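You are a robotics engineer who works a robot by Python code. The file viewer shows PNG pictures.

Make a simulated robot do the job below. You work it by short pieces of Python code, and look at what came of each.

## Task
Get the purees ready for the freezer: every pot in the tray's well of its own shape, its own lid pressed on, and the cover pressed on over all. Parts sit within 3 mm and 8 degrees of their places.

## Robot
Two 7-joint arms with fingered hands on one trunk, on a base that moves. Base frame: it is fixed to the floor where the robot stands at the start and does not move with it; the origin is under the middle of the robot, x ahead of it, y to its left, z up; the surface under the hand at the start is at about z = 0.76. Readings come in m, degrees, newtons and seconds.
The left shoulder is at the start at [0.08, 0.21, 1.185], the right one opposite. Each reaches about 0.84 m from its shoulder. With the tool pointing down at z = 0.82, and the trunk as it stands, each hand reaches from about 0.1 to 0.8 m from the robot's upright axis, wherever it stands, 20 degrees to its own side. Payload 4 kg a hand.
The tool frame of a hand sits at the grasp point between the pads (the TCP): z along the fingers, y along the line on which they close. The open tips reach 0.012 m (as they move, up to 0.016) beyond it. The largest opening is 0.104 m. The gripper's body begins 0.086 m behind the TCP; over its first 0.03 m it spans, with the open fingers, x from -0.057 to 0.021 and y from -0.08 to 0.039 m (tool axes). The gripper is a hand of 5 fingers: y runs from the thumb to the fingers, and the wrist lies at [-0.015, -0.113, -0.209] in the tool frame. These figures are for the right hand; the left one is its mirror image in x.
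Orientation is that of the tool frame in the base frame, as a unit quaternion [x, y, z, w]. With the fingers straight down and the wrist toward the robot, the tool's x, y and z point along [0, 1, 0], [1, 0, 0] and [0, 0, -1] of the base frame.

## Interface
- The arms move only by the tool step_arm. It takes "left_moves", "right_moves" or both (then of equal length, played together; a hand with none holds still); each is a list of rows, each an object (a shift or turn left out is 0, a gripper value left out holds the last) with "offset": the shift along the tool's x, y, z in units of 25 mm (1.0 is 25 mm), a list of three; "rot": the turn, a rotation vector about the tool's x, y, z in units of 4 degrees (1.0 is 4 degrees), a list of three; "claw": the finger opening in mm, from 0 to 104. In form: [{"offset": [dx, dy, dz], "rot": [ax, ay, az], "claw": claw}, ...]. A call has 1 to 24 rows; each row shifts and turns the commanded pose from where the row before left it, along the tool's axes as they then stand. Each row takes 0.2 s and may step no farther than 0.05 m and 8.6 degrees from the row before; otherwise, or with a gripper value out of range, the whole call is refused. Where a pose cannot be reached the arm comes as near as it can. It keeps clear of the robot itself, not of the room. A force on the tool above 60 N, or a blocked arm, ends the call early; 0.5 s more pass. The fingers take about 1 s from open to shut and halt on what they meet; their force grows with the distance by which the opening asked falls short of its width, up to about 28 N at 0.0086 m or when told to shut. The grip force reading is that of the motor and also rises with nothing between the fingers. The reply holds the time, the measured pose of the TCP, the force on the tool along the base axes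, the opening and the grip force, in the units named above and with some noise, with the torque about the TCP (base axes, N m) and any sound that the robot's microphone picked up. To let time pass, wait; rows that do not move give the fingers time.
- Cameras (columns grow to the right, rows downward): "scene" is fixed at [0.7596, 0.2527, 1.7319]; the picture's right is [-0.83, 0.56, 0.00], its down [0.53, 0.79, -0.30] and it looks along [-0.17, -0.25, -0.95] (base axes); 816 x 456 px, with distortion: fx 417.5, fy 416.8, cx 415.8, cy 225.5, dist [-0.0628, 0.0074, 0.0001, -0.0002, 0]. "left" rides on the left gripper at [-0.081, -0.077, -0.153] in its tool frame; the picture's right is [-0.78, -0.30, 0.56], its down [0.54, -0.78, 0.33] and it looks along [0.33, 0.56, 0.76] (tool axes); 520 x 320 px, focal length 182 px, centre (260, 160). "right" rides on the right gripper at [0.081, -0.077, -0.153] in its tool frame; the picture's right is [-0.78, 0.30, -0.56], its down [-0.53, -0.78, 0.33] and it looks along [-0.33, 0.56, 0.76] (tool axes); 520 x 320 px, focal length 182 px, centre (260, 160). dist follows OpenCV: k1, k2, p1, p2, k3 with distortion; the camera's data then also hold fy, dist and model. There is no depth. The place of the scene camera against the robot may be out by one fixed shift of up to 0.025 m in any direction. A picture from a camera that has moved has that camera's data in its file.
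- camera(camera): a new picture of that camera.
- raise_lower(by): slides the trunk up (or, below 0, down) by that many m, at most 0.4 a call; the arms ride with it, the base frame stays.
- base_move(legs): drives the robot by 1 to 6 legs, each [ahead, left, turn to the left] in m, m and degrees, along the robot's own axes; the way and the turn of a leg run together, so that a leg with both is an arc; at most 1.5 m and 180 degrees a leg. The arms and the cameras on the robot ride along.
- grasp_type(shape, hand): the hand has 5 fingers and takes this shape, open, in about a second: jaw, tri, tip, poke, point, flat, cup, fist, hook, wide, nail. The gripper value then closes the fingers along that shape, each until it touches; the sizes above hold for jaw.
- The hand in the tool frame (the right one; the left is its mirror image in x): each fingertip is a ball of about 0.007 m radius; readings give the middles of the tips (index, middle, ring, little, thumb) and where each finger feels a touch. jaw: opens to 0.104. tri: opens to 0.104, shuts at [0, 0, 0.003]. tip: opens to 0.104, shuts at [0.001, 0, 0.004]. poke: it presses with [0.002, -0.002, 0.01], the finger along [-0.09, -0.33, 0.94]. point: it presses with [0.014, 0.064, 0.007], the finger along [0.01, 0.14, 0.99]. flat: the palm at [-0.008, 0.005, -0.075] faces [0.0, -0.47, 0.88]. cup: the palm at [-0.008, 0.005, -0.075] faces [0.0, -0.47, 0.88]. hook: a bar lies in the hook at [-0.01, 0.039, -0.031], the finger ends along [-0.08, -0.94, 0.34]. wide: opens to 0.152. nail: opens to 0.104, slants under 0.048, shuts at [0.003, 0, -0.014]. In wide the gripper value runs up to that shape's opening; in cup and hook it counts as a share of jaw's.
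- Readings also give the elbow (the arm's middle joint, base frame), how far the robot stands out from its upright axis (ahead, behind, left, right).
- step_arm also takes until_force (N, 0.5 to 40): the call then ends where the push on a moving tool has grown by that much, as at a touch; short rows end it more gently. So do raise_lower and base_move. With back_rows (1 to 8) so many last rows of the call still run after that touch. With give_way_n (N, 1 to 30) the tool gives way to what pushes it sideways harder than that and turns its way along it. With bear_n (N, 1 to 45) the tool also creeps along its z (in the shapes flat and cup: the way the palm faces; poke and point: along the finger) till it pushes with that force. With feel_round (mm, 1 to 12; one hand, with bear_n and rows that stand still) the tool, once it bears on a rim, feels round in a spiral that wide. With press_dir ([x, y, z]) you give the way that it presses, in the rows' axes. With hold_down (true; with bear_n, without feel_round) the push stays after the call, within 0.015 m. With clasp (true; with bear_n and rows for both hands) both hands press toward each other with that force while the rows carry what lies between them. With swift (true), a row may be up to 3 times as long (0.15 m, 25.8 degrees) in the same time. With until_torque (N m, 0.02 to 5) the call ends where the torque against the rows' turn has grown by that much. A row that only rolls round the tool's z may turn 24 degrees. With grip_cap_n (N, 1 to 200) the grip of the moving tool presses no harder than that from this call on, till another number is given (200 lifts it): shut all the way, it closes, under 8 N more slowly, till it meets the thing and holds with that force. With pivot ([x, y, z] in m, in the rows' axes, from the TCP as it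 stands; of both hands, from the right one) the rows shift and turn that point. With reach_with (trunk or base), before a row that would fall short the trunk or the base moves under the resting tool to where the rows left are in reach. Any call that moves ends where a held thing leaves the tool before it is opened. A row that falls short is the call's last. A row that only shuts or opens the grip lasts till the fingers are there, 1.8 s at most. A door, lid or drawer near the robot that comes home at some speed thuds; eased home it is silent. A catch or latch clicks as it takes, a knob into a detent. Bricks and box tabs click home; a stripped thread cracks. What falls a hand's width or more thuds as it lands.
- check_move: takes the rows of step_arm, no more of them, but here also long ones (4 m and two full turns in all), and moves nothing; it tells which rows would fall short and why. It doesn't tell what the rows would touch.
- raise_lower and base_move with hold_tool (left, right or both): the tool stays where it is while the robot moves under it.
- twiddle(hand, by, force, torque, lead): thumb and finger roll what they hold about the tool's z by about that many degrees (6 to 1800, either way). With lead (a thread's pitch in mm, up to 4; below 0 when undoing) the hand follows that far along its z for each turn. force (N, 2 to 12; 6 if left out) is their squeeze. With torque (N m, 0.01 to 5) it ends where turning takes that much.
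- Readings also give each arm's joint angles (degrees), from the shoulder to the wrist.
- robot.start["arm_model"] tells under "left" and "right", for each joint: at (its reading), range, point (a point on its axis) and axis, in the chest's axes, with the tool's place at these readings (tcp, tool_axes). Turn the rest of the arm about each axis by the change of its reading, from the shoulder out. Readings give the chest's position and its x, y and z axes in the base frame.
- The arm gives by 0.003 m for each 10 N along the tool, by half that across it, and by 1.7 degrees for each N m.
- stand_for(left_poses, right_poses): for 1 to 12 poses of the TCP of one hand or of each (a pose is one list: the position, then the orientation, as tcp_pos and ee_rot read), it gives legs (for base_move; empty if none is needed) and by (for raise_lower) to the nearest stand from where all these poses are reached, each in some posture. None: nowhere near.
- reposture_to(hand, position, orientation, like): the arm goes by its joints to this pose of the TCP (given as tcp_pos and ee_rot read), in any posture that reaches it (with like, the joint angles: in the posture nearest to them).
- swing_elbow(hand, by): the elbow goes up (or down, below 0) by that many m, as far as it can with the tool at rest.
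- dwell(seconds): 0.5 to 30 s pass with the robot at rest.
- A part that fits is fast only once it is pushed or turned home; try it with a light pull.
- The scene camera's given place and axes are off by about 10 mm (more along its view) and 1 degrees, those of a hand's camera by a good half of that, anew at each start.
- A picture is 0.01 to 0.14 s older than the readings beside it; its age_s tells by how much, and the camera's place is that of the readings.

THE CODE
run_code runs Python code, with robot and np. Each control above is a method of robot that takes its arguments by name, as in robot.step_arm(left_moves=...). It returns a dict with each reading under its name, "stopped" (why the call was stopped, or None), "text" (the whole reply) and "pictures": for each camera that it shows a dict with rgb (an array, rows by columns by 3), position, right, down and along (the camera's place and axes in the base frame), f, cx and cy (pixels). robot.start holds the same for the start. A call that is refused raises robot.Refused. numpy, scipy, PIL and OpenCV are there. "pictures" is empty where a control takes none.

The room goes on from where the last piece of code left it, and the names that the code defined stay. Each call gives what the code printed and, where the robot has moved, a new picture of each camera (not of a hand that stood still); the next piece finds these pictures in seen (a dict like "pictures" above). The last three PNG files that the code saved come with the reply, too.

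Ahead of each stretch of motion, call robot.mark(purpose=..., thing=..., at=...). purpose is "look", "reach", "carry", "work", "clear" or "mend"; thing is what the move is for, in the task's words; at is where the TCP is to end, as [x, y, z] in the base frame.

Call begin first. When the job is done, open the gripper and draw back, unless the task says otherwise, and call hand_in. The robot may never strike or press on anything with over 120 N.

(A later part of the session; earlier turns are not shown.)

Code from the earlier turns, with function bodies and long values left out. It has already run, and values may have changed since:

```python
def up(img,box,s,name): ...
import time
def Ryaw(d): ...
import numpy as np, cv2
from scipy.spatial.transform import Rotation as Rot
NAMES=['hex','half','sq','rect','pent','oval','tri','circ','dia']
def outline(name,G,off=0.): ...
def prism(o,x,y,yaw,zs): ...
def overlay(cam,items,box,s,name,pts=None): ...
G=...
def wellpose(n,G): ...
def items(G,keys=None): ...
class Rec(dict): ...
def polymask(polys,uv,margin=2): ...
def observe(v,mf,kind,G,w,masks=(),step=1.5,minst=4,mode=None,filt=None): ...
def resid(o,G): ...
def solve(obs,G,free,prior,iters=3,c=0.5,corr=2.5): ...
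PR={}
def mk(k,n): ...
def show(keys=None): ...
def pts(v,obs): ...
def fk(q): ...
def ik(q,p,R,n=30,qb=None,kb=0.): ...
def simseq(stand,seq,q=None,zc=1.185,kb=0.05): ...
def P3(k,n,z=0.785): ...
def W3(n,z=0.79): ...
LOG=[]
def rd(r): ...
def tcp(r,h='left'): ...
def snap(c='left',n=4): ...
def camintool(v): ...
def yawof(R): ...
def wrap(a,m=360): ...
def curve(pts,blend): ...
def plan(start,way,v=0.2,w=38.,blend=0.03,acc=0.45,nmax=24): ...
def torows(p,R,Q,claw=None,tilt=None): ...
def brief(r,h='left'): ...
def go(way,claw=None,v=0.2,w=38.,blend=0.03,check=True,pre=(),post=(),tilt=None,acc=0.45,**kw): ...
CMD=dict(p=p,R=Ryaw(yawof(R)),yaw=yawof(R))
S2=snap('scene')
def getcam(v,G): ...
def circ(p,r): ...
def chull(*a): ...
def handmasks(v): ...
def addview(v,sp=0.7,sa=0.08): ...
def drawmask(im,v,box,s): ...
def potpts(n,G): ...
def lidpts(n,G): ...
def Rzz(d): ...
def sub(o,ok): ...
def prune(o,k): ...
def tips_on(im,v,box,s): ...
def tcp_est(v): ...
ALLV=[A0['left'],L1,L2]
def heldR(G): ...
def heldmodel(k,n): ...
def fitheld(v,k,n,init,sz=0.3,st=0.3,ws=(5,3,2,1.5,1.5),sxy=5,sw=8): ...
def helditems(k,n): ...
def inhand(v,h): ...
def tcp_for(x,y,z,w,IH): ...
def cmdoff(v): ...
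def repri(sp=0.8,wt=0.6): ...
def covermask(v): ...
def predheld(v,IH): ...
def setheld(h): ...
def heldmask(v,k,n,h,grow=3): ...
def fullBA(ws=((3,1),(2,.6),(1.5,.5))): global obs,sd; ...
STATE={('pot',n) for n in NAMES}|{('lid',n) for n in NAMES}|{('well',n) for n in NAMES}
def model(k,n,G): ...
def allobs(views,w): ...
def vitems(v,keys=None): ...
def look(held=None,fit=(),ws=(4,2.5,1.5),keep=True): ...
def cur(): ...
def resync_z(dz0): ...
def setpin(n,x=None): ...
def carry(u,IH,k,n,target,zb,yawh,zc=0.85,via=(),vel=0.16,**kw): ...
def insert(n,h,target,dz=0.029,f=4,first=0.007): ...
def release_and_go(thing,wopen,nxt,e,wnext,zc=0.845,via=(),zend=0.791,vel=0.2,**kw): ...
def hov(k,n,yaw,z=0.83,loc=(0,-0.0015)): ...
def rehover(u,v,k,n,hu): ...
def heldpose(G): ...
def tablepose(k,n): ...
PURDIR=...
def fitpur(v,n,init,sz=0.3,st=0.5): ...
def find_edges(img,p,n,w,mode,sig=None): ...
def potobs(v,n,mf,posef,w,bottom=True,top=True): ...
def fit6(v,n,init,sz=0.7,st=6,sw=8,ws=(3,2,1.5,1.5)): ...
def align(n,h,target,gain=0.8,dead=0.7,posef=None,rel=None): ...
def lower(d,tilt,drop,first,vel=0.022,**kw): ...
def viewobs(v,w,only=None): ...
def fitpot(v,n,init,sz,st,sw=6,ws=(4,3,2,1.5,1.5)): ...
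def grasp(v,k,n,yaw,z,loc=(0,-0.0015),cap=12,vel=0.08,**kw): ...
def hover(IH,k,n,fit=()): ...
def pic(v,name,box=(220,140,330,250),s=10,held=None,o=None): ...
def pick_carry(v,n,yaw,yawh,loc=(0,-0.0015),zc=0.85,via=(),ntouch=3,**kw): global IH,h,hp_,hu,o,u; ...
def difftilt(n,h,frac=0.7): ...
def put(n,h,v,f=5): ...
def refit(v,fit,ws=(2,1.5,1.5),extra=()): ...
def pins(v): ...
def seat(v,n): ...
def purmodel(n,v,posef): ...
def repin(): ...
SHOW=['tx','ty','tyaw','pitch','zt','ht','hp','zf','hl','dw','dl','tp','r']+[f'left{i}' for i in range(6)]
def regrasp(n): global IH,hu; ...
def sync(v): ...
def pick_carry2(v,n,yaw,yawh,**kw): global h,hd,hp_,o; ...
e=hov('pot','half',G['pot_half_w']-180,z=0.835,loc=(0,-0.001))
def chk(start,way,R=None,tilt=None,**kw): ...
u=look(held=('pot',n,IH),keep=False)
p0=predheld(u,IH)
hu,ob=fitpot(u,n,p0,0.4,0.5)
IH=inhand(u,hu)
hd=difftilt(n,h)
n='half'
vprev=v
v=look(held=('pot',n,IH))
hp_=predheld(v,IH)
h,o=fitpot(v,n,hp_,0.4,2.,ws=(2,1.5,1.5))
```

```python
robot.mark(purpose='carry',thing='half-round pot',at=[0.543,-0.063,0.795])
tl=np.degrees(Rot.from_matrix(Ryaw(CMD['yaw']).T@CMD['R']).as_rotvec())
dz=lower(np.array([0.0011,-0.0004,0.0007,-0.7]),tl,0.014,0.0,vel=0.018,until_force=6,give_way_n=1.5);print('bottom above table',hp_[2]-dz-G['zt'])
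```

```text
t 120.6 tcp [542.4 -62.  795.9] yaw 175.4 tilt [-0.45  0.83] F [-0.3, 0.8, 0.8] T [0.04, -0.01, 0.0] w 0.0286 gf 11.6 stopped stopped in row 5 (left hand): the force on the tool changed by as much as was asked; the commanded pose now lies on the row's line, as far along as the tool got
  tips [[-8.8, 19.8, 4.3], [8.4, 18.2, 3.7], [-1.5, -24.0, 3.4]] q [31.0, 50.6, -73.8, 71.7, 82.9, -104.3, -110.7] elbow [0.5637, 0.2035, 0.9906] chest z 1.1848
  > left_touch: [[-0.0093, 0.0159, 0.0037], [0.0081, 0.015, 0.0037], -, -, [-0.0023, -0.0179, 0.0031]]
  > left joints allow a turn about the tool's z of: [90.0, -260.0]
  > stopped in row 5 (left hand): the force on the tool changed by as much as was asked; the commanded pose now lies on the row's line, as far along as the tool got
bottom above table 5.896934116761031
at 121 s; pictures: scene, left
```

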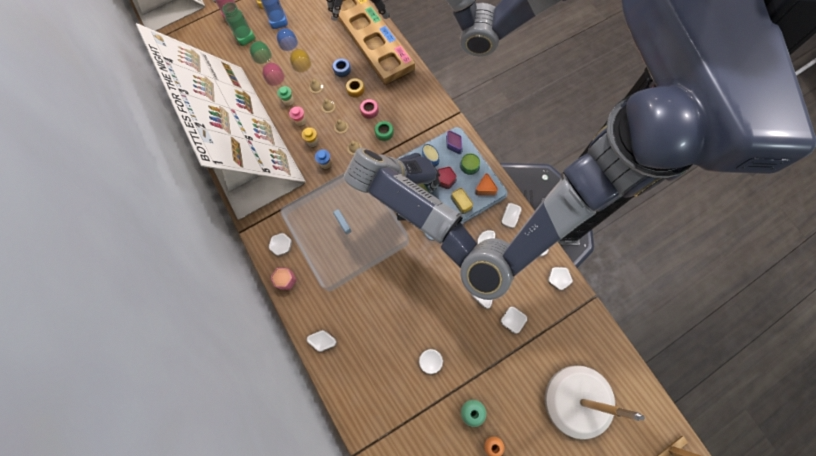

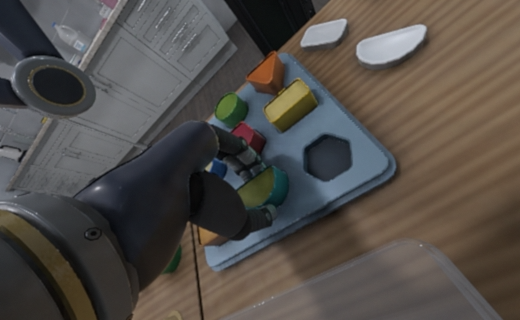

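```python
setpin('half')
def Rtool(yaw): return Ryaw(yaw)@Rot.from_rotvec(np.radians(TILT)).as_matrix()
def tcp_for(x,y,z,w,IH):
    yaw=w-IH['w'];return np.r_[np.array([x,y,z])/1e3-Rtool(yaw)@IH['p'],yaw]
def grasp(v,k,n,yaw,z,loc=(0,-0.0015),cap=12,vel=0.08,**kw):
    ob_=np.array([G[f'{k}_{n}_x']/1e3,G[f'{k}_{n}_y']/1e3,z]);tgt=ob_-Ryaw(yaw)@np.array([loc[0],loc[1],0])
    o=cmdoff(v);e=np.r_[tgt,yaw]+o;print('corr',np.round((e-cur())*[1e3,1e3,1e3,1],1))
    r=go([e+[0,0,0.6*(cur()[2]-e[2]),0],e],v=vel,post=[{'claw':0},{'claw':0}],grip_cap_n=cap,blend=0.01,tilt=TILT,**kw)
    STATE.discard((k,n));ob_[2]=G['zt']/1e3
    IH0=dict(p=Rtool(yaw).T@(ob_-tgt),w=wrap(G[f'{k}_{n}_w']-yaw))
    u=look(held=(k,n,IH0),keep=False);p0=predheld(u,IH0);p0[2]=G['zt']
    h,ob=fitpot(u,n,p0,0.4,0.5);IH=inhand(u,h);IH['w']=wrap(IH['w']);print('inhand',np.round(IH['p']*1e3,1),round(IH['w'],1))
    return u,h,ob,IH
def syncread():
    p,R=tcp(LOG[-1]);CMD['p']=p.copy();CMD['yaw']+=wrap(yawof(R)-CMD['yaw']);CMD['R']=R.copy()
syncread()
TILT=[0,15,0]
e=hov('pot','hex',G['pot_hex_w']-60,z=0.838,loc=(-0.0003,-0.001))+[-0.003,0,0,0];print(e,cur())
r=release_and_go('half-round pot',40,'hexagonal pot',e,60,zc=0.866,tilt=TILT,w=40,acc=0.35)
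v=look(fit=[('pot','hex')]);sync(v);pic(v,'a.png',(160,0,520,320),4)
```

```text
[  0.92441595  -0.06056754   0.838      -66.33791241] [   0.5424       -0.062         0.7959     -184.62336351]
t 122.1 tcp [542.2 -62.4 794.8] yaw 175.4 tilt [-0.37  0.91] F [-0.6, 0.0, -0.5] T [0.04, -0.02, 0.0] w 0.0394 gf 0.0 stopped None
  tips [[-8.4, 26.7, 3.2], [7.3, 27.1, 4.3], [-0.7, -27.4, 2.2]] q [31.0, 50.5, -73.8, 71.6, 82.8, -104.2, -110.8] elbow [0.5652, 0.2064, 0.99] chest z 1.1849
  > left_mean force: [0.14, -0.14, 0.15]
  > left joints allow a turn about the tool's z of: [90.0, -260.0]
t 126.4 tcp [926.3 -60.1 837.3] yaw -66.3 tilt [-0.03 14.66] F [-0.1, 0.1, 0.2] T [-0.01, 0.02, 0.0] w 0.0582 gf 0.0 stopped None
  tips [[-8.4, 36.7, 4.4], [8.1, 37.1, 4.6], [0.2, -38.0, 2.6]] q [34.2, 65.5, -63.1, 38.8, 65.4, -47.8, -40.9] elbow [0.6038, 0.2167, 1.0512] chest z 1.1837
  > left joints allow a turn about the tool's z of: [20.0, -110.0]
  reading-cmd [ 1.9  0.5 -0.7] rows 19
view 33 [ 0.93 -0.79 -0.36  0.01  0.08 -0.  ] sd [0.39 0.42 0.56] tcp_est [925.4 -60.3 835.7]
  res {'lid_hex': (45, 0.07), 'pot_hex': (100, 0.1)}
  fit {'pot_hex_x': (928.2, 0.5, 0.4), 'pot_hex_y': (-59.7, 0.1, 0.4), 'pot_hex_w': (-5.6, 0.8, 0.8)}
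at 126 s; pictures: scene, left, a.png
```

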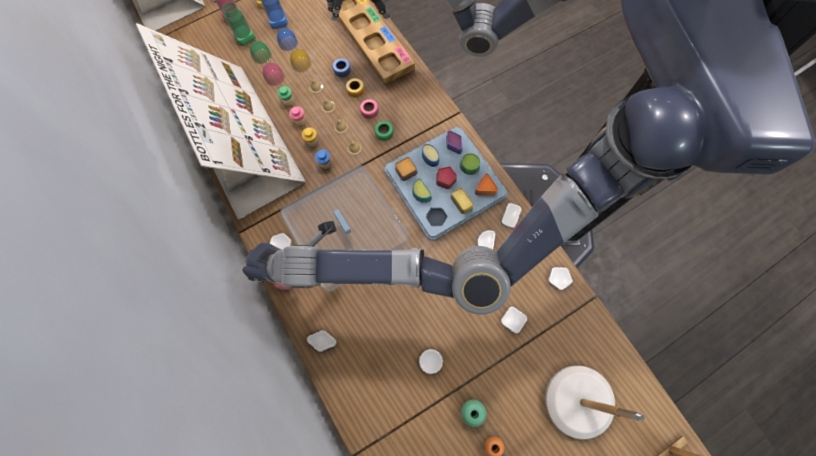

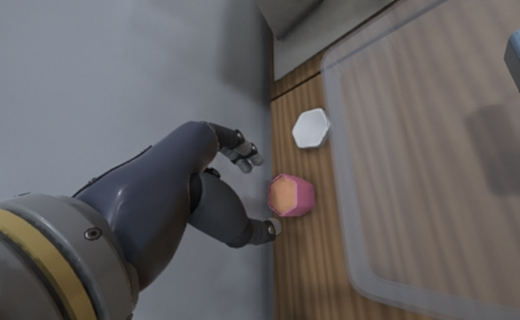

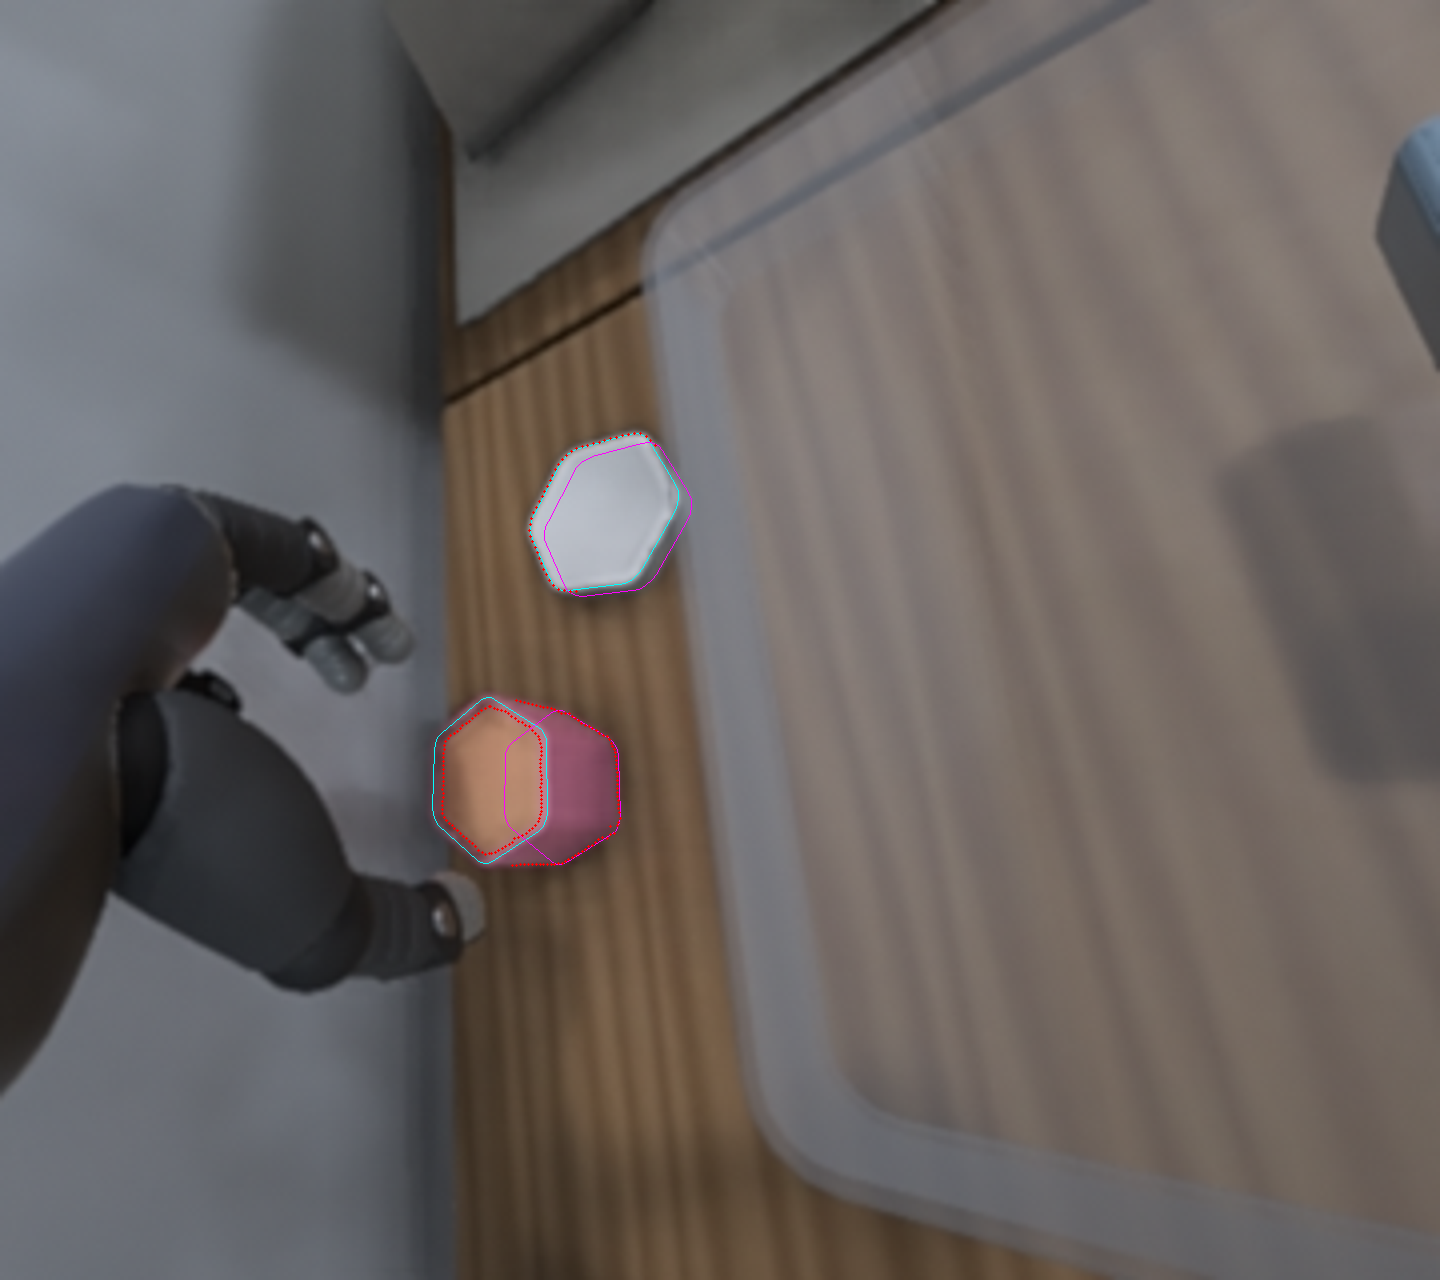

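```python
def pick_carry(v,n,yaw,yawh,loc=(0,-0.0015),zc=0.85,via=(),ntouch=3,z=0.790,**kw):
    global u,hu,IH,hp_,h,o
    u,hu,ob,IH=grasp(v,'pot',n,yaw,z,loc=loc)
    pic(u,'a.png',held=('pot',n),o=ob)
    assert sum(t is not None for t in LOG[-1]['left_touch'])>=ntouch
    v,hp_,h,o=carry(u,IH,'pot',n,wellpose(n,G),782,yawh,zc=zc,via=via,tilt=TILT,**kw)
    print('well',np.round(wellpose(n,G),1));return v
v=pick_carry2(v,'hex',G['pot_hex_w']-60,-2,loc=(0.0007,-0.001),zc=0.865,z=0.7895)
```

```text
corr [  2.6  -0.6 -46.2   0.8]
t 129.4 tcp [928.3 -61.7 789.9] yaw -65.5 tilt [-0.02 15.28] F [0.6, 0.6, -0.8] T [0.01, -0.04, 0.0] w 0.0403 gf 12.1 stopped None
  tips [[-8.0, 26.2, 4.4], [8.2, 25.6, 3.5], [1.0, -28.8, 2.3]] q [30.6, 63.2, -63.7, 30.7, 68.1, -41.2, -45.6] elbow [0.5988, 0.1965, 1.0419] chest z 1.1863
  > left_mean force: [0.25, 0.11, 0.43]
  > left_touch: [[-0.0085, 0.0212, 0.0039], [0.0088, 0.0215, 0.0042], -, -, [-0.0004, -0.0226, 0.003]]
  > left joints allow a turn about the tool's z of: [20.0, -100.0]
  reading-cmd [ 0.3 -0.8  0.4] rows 8
view 34 [ 2.44 -0.53 -0.9   0.01  0.02 -0.  ] sd [0.36 0.42 0.77] tcp_est [928.7 -62.2 790. ]
  res {'lid_hex': (44, 0.1)}
6dof [929.2 -61.1 758.8  -4.6   0.   -0. ] [0.31 0.15 0.32 0.85 0.31 0.26] bottom centre [929.2 -61.1 758.8] [0.12, 0.08]
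inhand [-7.2 -0.7 30.4] 60.9
to [ 0.5453  0.0094  0.8127 -3.1183]
t 133.9 tcp [545.9   8.1 813.7] yaw -3.2 tilt [-0.3  15.37] F [0.5, -0.2, -1.2] T [-0.02, 0.01, -0.02] w 0.0384 gf 12.6 stopped None
  tips [[-8.0, 26.2, 4.4], [8.2, 25.6, 3.5], [1.6, -28.9, 2.9]] q [36.5, -3.1, -67.4, 113.5, -43.3, -101.2, 44.4] elbow [0.3112, 0.2193, 0.8879] chest z 1.1856
  > left_touch: [[-0.0083, 0.0215, 0.0042], [0.0087, 0.021, 0.0039], -, -, [0.0008, -0.0232, 0.0039]]
  > left joints allow a turn about the tool's z of: [270.0, -10.0]
  reading-cmd [ 0.6 -1.3  1. ] rows 18
view 35 [ 1.37 -1.14  0.02 -0.08 -0.02 -0.06] sd [0.14 0.13 0.08] tcp_est [545.2   7.6 812.9]
  res {'pin_oval': (176, 0.74), 'pin_sq': (131, 0.51), 'lid_sq': (29, 0.14), 'lid_dia': (20, 0.16), 'pin_pent': (148, 0.29), 'pin_half': (145, 0.33), 'lid_half': (45, 0.14), 'lid_tri': (33, 0.15), 'pin_rect': (117, 0.73)}
pred [544.6   8.7 781.6  57.9   0.    0. ]
6dof [543.9   8.4 781.8  56.7  -1.2   1.2] [0.25 0.25 0.32 0.93 0.45 0.33] bottom centre [544.1   7.6 781.8] [0.22, 0.21]
well [545.    9.6  -2.2]
view [ 2.01 -0.73  1.33 -0.07 -0.11  0.04] {'pin_oval': (176, 0.2), 'pin_sq': (133, 0.14), 'lid_sq': (30, 0.13), 'lid_dia': (21, 0.38), 'pin_pent': (188, 0.22), 'pin_half': (146, 0.2), 'lid_half': (45, 0.54), 'lid_tri': (32, 0.16), 'pin_rect': (120, 0.33)}
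  pin oval [ 468.  -130.2    0.3] vs well [0.3 0.9 2.5] sd [0.28 0.3  0.27]
  pin sq [ 538.2 -132.5   -2.8] vs well [-1.4  1.5 -0.7] sd [0.33 0.33 0.41]
  pin dia [ 396.1 -128.5   -2.2] vs well [0. 0. 0.] sd [0.7 0.7 1.5]
  pin pent [470.3 -58.8  -1.8] vs well [-0.2  0.6  0.4] sd [0.25 0.3  0.46]
  pin circ [398.8 -56.7  -2.2] vs well [0. 0. 0.] sd [0.8 0.8 1.5]
  pin half [543.6 -61.8  -2. ] vs well [-0.4  0.4  0.2] sd [0.26 0.3  0.33]
  pin tri [401.6  15.2  -2.2] vs well [0. 0. 0.] sd [0.8 0.8 1.5]
  pin rect [473.   11.5  -1.3] vs well [-0.2 -0.9  0.9] sd [0.24 0.36 0.46]
6dof [544.3   9.1 780.7  56.7  -1.1   1. ] [0.25 0.25 0.32 0.93 0.45 0.33] bottom centre [544.5   8.4 780.7] [0.22, 0.21]
6dof [929.3 -61.1 758.7  -4.6   0.1  -0. ] [0.31 0.15 0.32 0.85 0.4  0.3 ] bottom centre [929.3 -61.1 758.7] [0.14, 0.09]
used [544.3   9.1 780.7  56.7  -1.2   1. ]
at 134 s; pictures: scene, left, a.png, b.png
```

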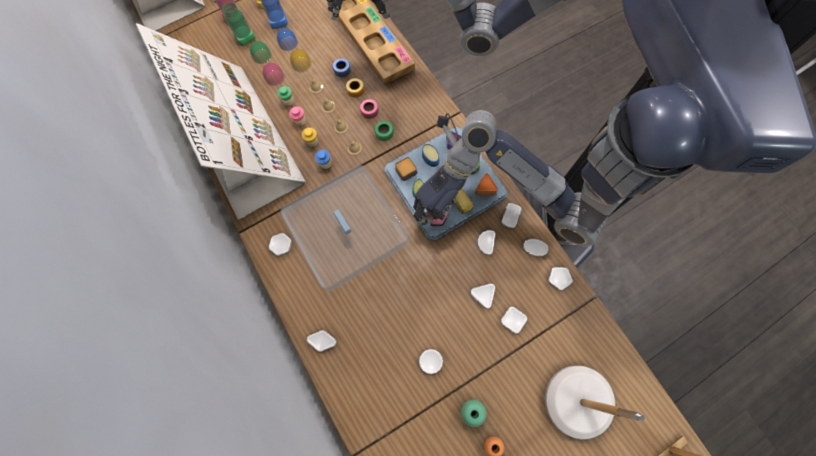

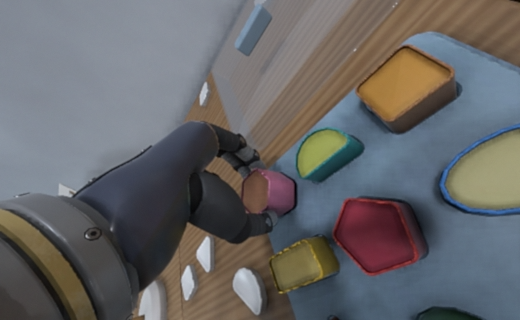

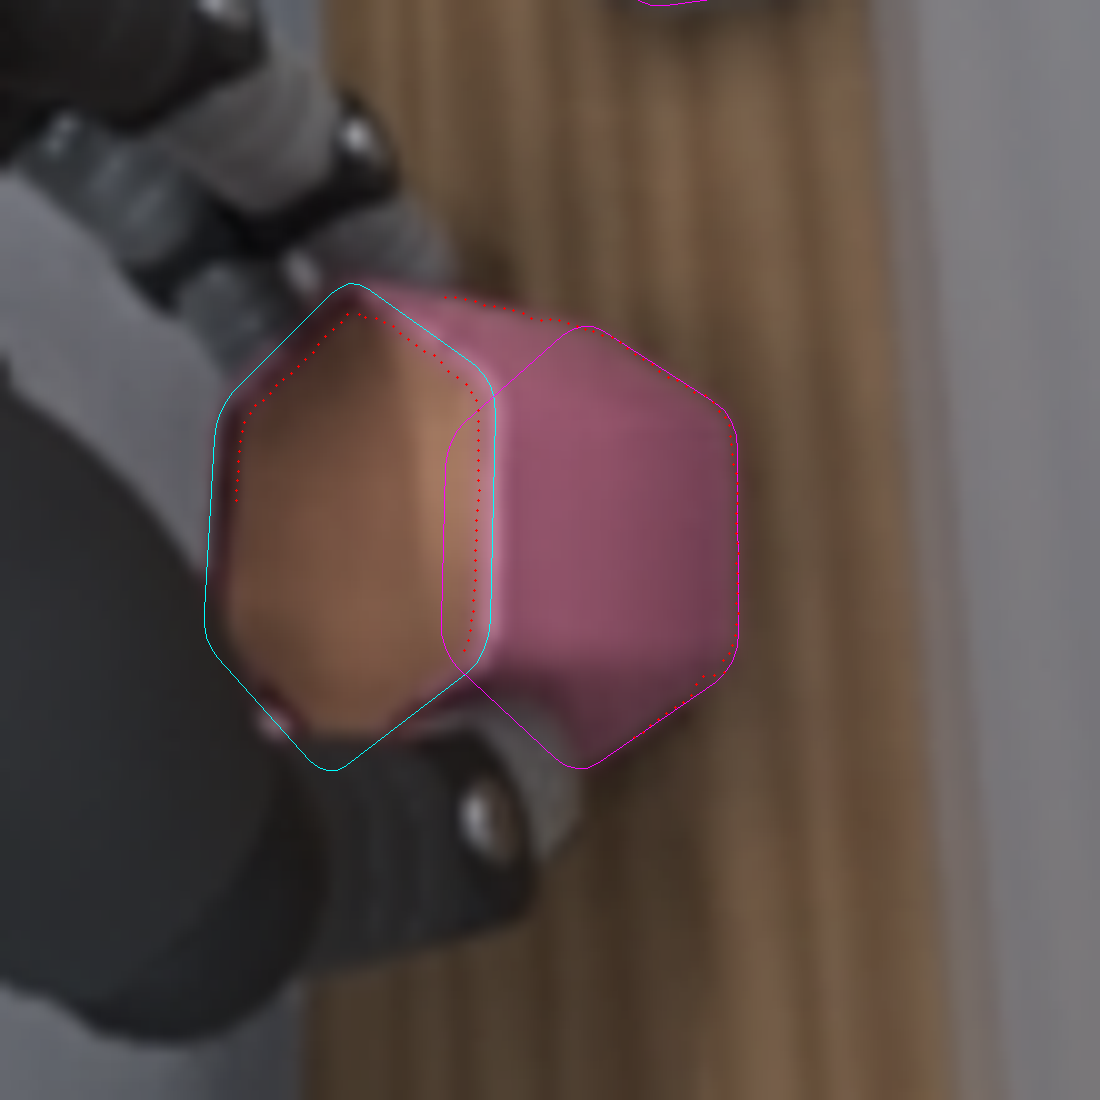

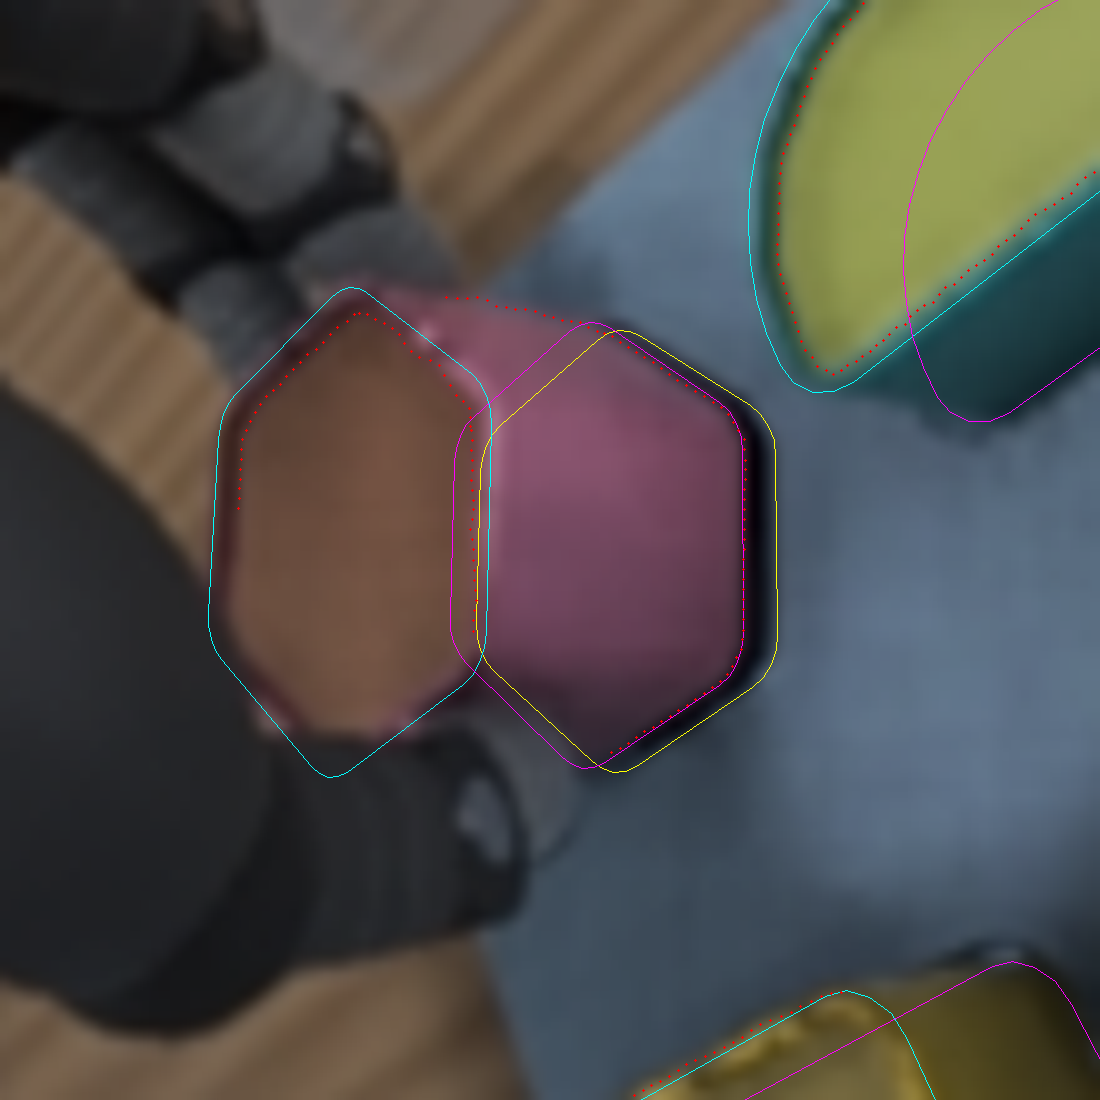

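```python
for n in NAMES:
    G['grow_'+n]=0.;PR['grow_'+n]=(0,0.5)
def potpts(n,G):
    o=outline(n,G,G['grow_'+n] if n not in PURDIR else 0.);b=outline(n,G,-G['tp'])
    return np.vstack([np.c_[o,np.full(len(o),G['hp'])],np.c_[b,np.zeros(len(o))]])*1e-3
def model(k,n,G):
    if k=='well': return prism(outline(n,G,G['dw']),*wellpose(n,G),[G['zt']+G['ht']])
    x,y,w=[G[f'{k}_{n}_{c}'] for c in 'xyw']
    if k=='pin':
        return prism(outline(n,G,G['grow_'+n] if n not in PURDIR else 0.),x,y,w,[G['zt']+G['zf']+G['hp'],G['zt']+G['ht']+1])
    z=G['zt']+(G['zl'] if k=='lin' else 0)
    return (potpts if k=='pot' else lidpts)(n,G)@Rzz(w).T+np.array([x,y,z])*1e-3
PR['zf']=(5,0.4)
repin();t0=time.time();fullBA(((2,.6),(1.5,.5),(1.5,.5)));repin();print(time.time()-t0)
show(SHOW+[k for k in G if k.startswith(('wall_','pd_','grow_'))])
refit(v,pins(v));print('tcp',np.round(tcp_est(v)[0]*1e3,1),LOG[-1]['left_tcp_pos'])
regrasp('hex');print(np.round(tcp_est(u)[0]*1e3,1))
hp_=predheld(v,IH);h,o=fitpot(v,'hex',hp_,0.4,2.,ws=(3,2,1.5,1.5));hd=difftilt('hex',h);print(np.round(wellpose('hex',G),1))
setheld(h);pic(v,'b.png',(200,20,520,320),5,held=('pot','hex'),o=o)
```

```text
23.094234228134155
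tx=470.5±0.2, ty=-59.4±0.2, tyaw=-2.20±0.06, pitch=71.9±0.1, zt=761.1±1.6, ht=15.0±0.2, hp=36.0±0.2, zf=5.8±0.2, hl=8.2±0.3, dw=0.72±0.16, dl=2.95±0.18, tp=-0.25±0.16, r=5.9±0.2, left0=-0.75±0.94, left1=2.23±0.57, left2=-1.96±1.23, left3=-0.18±0.04, left4=0.33±0.03, left5=-0.24±0.04, wall_oval=1.70±0.16, pd_oval=2.85±0.17, wall_half=1.73±0.18, pd_half=1.98±0.26, wall_hex=2.21±0.18, pd_hex=1.86±0.23, wall_dia=1.72±0.16, pd_dia=0.55±0.17, grow_hex=0.00±0.50, grow_half=0.00±0.50, grow_sq=-0.67±0.16, grow_rect=0.29±0.16, grow_pent=0.16±0.15, grow_oval=0.00±0.50, grow_tri=-0.58±0.18, grow_circ=0.31±0.18, grow_dia=0.00±0.50
view [ 0.67 -0.47  0.28 -0.01 -0.02 -0.01] {'pin_oval': (176, 0.16), 'pin_sq': (127, 0.11), 'lid_sq': (30, 0.13), 'lid_dia': (20, 0.13), 'pin_pent': (188, 0.15), 'pin_half': (147, 0.11), 'lid_half': (45, 0.1), 'lid_tri': (32, 0.07), 'pin_rect': (121, 0.14)}
  pin oval [ 467.6 -131.1    0.4] vs well [-0.1  0.   2.6] sd [0.27 0.28 0.27]
  pin sq [ 539.3 -134.2   -2.8] vs well [-0.3 -0.1 -0.6] sd [0.31 0.31 0.41]
  pin dia [ 396.  -128.4   -2.2] vs well [0. 0. 0.] sd [0.7 0.7 1.5]
  pin pent [470.  -58.9  -1.6] vs well [-0.5  0.5  0.6] sd [0.23 0.28 0.43]
  pin circ [398.8 -56.6  -2.2] vs well [0. 0. 0.] sd [0.7 0.7 0.1]
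  pin half [544.1 -61.9  -1.8] vs well [0.2 0.3 0.4] sd [0.25 0.28 0.32]
  pin tri [401.5  15.3  -2.2] vs well [0. 0. 0.] sd [0.7 0.7 1.5]
  pin rect [473.   11.9  -1.6] vs well [-0.2 -0.5  0.6] sd [0.22 0.35 0.42]
tcp [545.3   8.5 813.1] [0.5459, 0.0081, 0.8137]
6dof [929.4 -61.1 760.9  -4.2   0.1   0.4] [0.31 0.15 0.32 0.84 0.31 0.26] bottom centre [929.2 -61.1 760.9] [0.15, 0.09]
[929.2 -62.  790.3]
6dof [544.    8.9 783.9  56.7  -1.3   1.7] [0.25 0.25 0.32 0.93 0.46 0.33] bottom centre [544.1   7.8 783.9] [0.25, 0.2]
6dof [929.4 -61.1 760.8  -4.2   0.1   0.6] [0.31 0.15 0.32 0.83 0.39 0.3 ] bottom centre [929.2 -61.1 760.8] [0.13, 0.07]
used [543.9   8.8 783.9  56.7  -1.4   1.3]
[545.1   9.7  -2.2]
at 134 s; pictures: b.png
```

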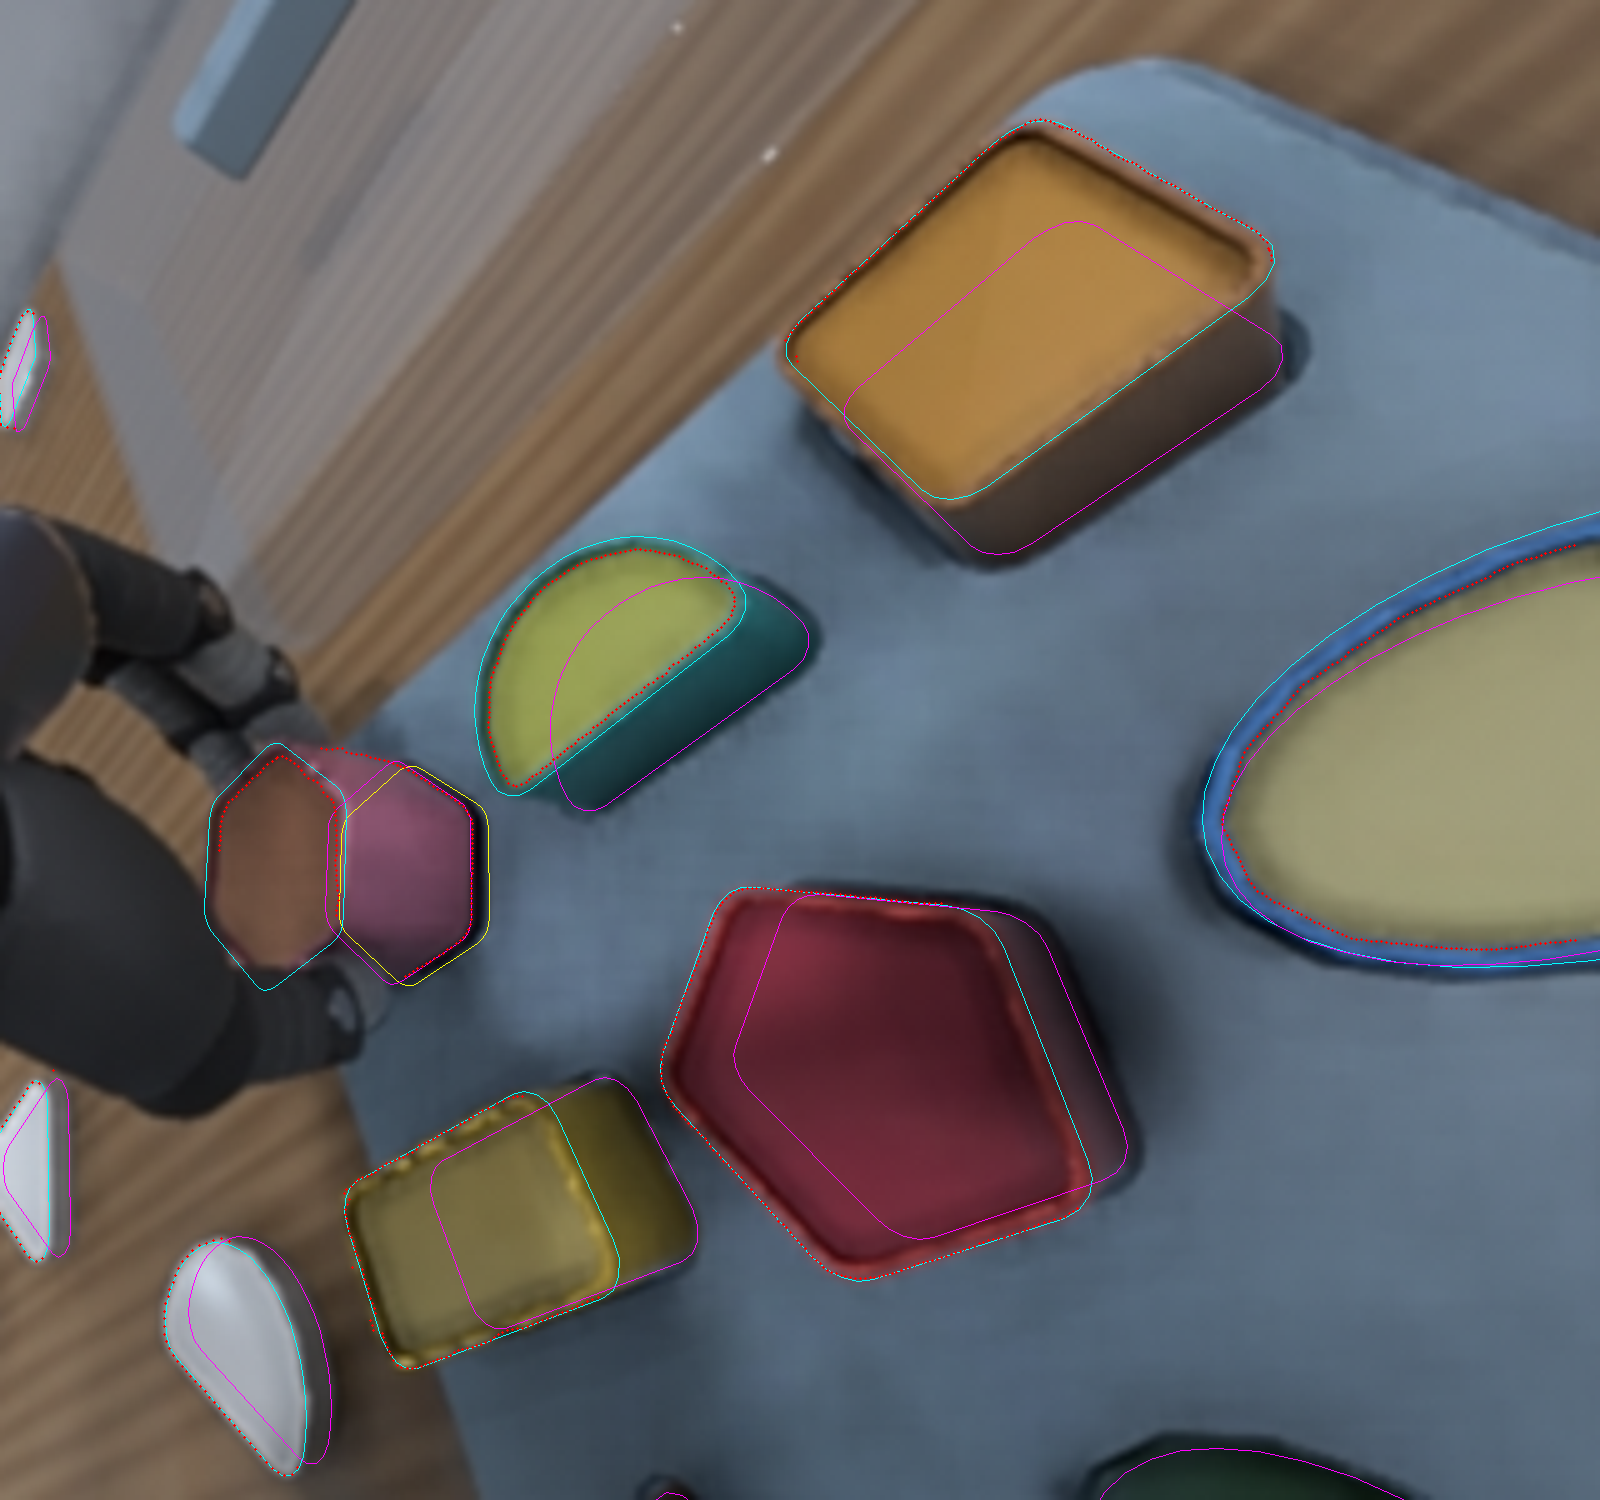

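```python
robot.mark(purpose='carry',thing='hexagonal pot',at=[0.545,0.010,0.795])
put('hex',hd,v)
G.update(cover_a=114.,cover_r=12.,cov_x=742.,cov_y=-84.,cov_w=-1.5,cov_h=42.,handle_a=7.,handle_b=30.,handle_r=2.5,han_h=16.,cov_top=0.)
def covpts(G):
    o=outline('cover',G,0);t=outline('cover',G,-G['cov_top'])
    return np.vstack([np.c_[t,np.full(len(o),G['cov_h'])],np.c_[o,np.zeros(len(o))]])*1e-3
def hanpts(G):
    o=outline('handle',G,0)
    return np.vstack([np.c_[o,np.full(len(o),G['cov_h']+G['han_h'])],np.c_[o,np.full(len(o),G['cov_h'])]])*1e-3
def ontable(f): return lambda G:f(G)@Rzz(G['cov_w']).T+np.array([G['cov_x'],G['cov_y'],G['zt']])*1e-3
byid={x['id']:x for x in ALLV}
def bare(v):
    vv=dict(v)
    if v['name']=='left':
        a,b=handmasks(v);vv['mask']=a+b
    else:vv['mask']=[]
    cam=getcam(v,G)
    return vv
def covobs(v,fc,fh,w):
    vv=bare(v);ob=[]
    o=observe(vv,fh,'han',G,w,mode=np.array([1.,0.1,-1.]),minst=2.5)
    if o:o['sig']=0.5;ob.append(o)
    o=observe(vv,fc,'cov',G,w,mode=np.array([1.,0.,-1.]),minst=2.5,step=3,filt=lambda ci,co:(co[:,0]>1.25*co[:,2])&(co[:,0]<2.3*co[:,2])&(ci[:,0]>0.95*ci[:,2]))
    if o:o['sig']=0.5;ob.append(o)
    return ob
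S3=snap('scene')
CV=[S2]+[byid[i] for i in(2,4,6,21,22,25,28,31,33,34,35)]
ck=['cover_a','cover_r','cov_x','cov_y','cov_w','cov_h','handle_a','handle_b','han_h','cov_top']
PR['cov_top']=(0,1);
for w in(6,4,3,2,1.5):
    ob=[o for x in CV for o in covobs(x,ontable(covpts),ontable(hanpts),w)];s=solve(ob,G,ck,PR,c=max(.5,w/3))
print({k:(round(G[k],1),round(s[k],2)) for k in ck},len(ob))
def covitems(fc,fh):
    it=[]
    for f in(fc,fh):P=f(G);it+=[(P[:len(P)//2],(0,255,255)),(P[len(P)//2:],(255,0,255))]
    return it
def opts(ob,x): 
    l=[o['q'] for o in ob if o['v']['rgb'] is x['rgb']];return np.vstack(l) if l else None
for x,nm,box,sc_ in[(byid[22],'a.png',(220,0,520,320),4),(byid[2],'b.png',(200,0,450,160),6),(S3,'c.png',(260,150,430,310),8)]:
    overlay(getcam(x,G),covitems(ontable(covpts),ontable(hanpts)),box,sc_,nm,opts(ob,x))
```

```text
corr [ 1.09  1.28 -0.    1.1 ] tilt [ 0.3 16.1  0. ]
t 136.0 tcp [546.2   9.1 794.9] yaw -2.3 tilt [-0.08 16.18] F [-0.8, -0.7, 0.5] T [-0.03, 0.01, 0.0] w 0.0384 gf 11.7 stopped stopped in row 7 (left hand): the force on the tool changed by as much as was asked; the commanded pose now lies on the row's line, as far along as the tool got
  tips [[-8.1, 26.7, 3.1], [8.2, 25.6, 3.5], [1.6, -28.9, 2.9]] q [36.6, -5.0, -65.8, 110.6, -44.6, -98.0, 45.5] elbow [0.3031, 0.2191, 0.8873] chest z 1.1855
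  > left_touch: [[-0.0079, 0.0206, 0.003], [0.0094, 0.0206, 0.0047], -, -, [0.0011, -0.0236, 0.0027]]
  > left joints allow a turn about the tool's z of: [270.0, -20.0]
  > stopped in row 7 (left hand): the force on the tool changed by as much as was asked; the commanded pose now lies on the row's line, as far along as the tool got
bottom above table 4.0
{'cover_a': (np.float64(116.3), 0.12), 'cover_r': (np.float64(16.4), 0.72), 'cov_x': (np.float64(743.1), 0.06), 'cov_y': (np.float64(-89.9), 0.09), 'cov_w': (np.float64(-1.3), 0.06), 'cov_h': (np.float64(45.0), 0.2), 'handle_a': (np.float64(7.5), 0.07), 'handle_b': (np.float64(28.9), 0.13), 'han_h': (np.float64(21.2), 0.26), 'cov_top': (np.float64(0.9), 0.13)} 18
at 136 s; pictures: scene, left, a.png, b.png, c.png
```

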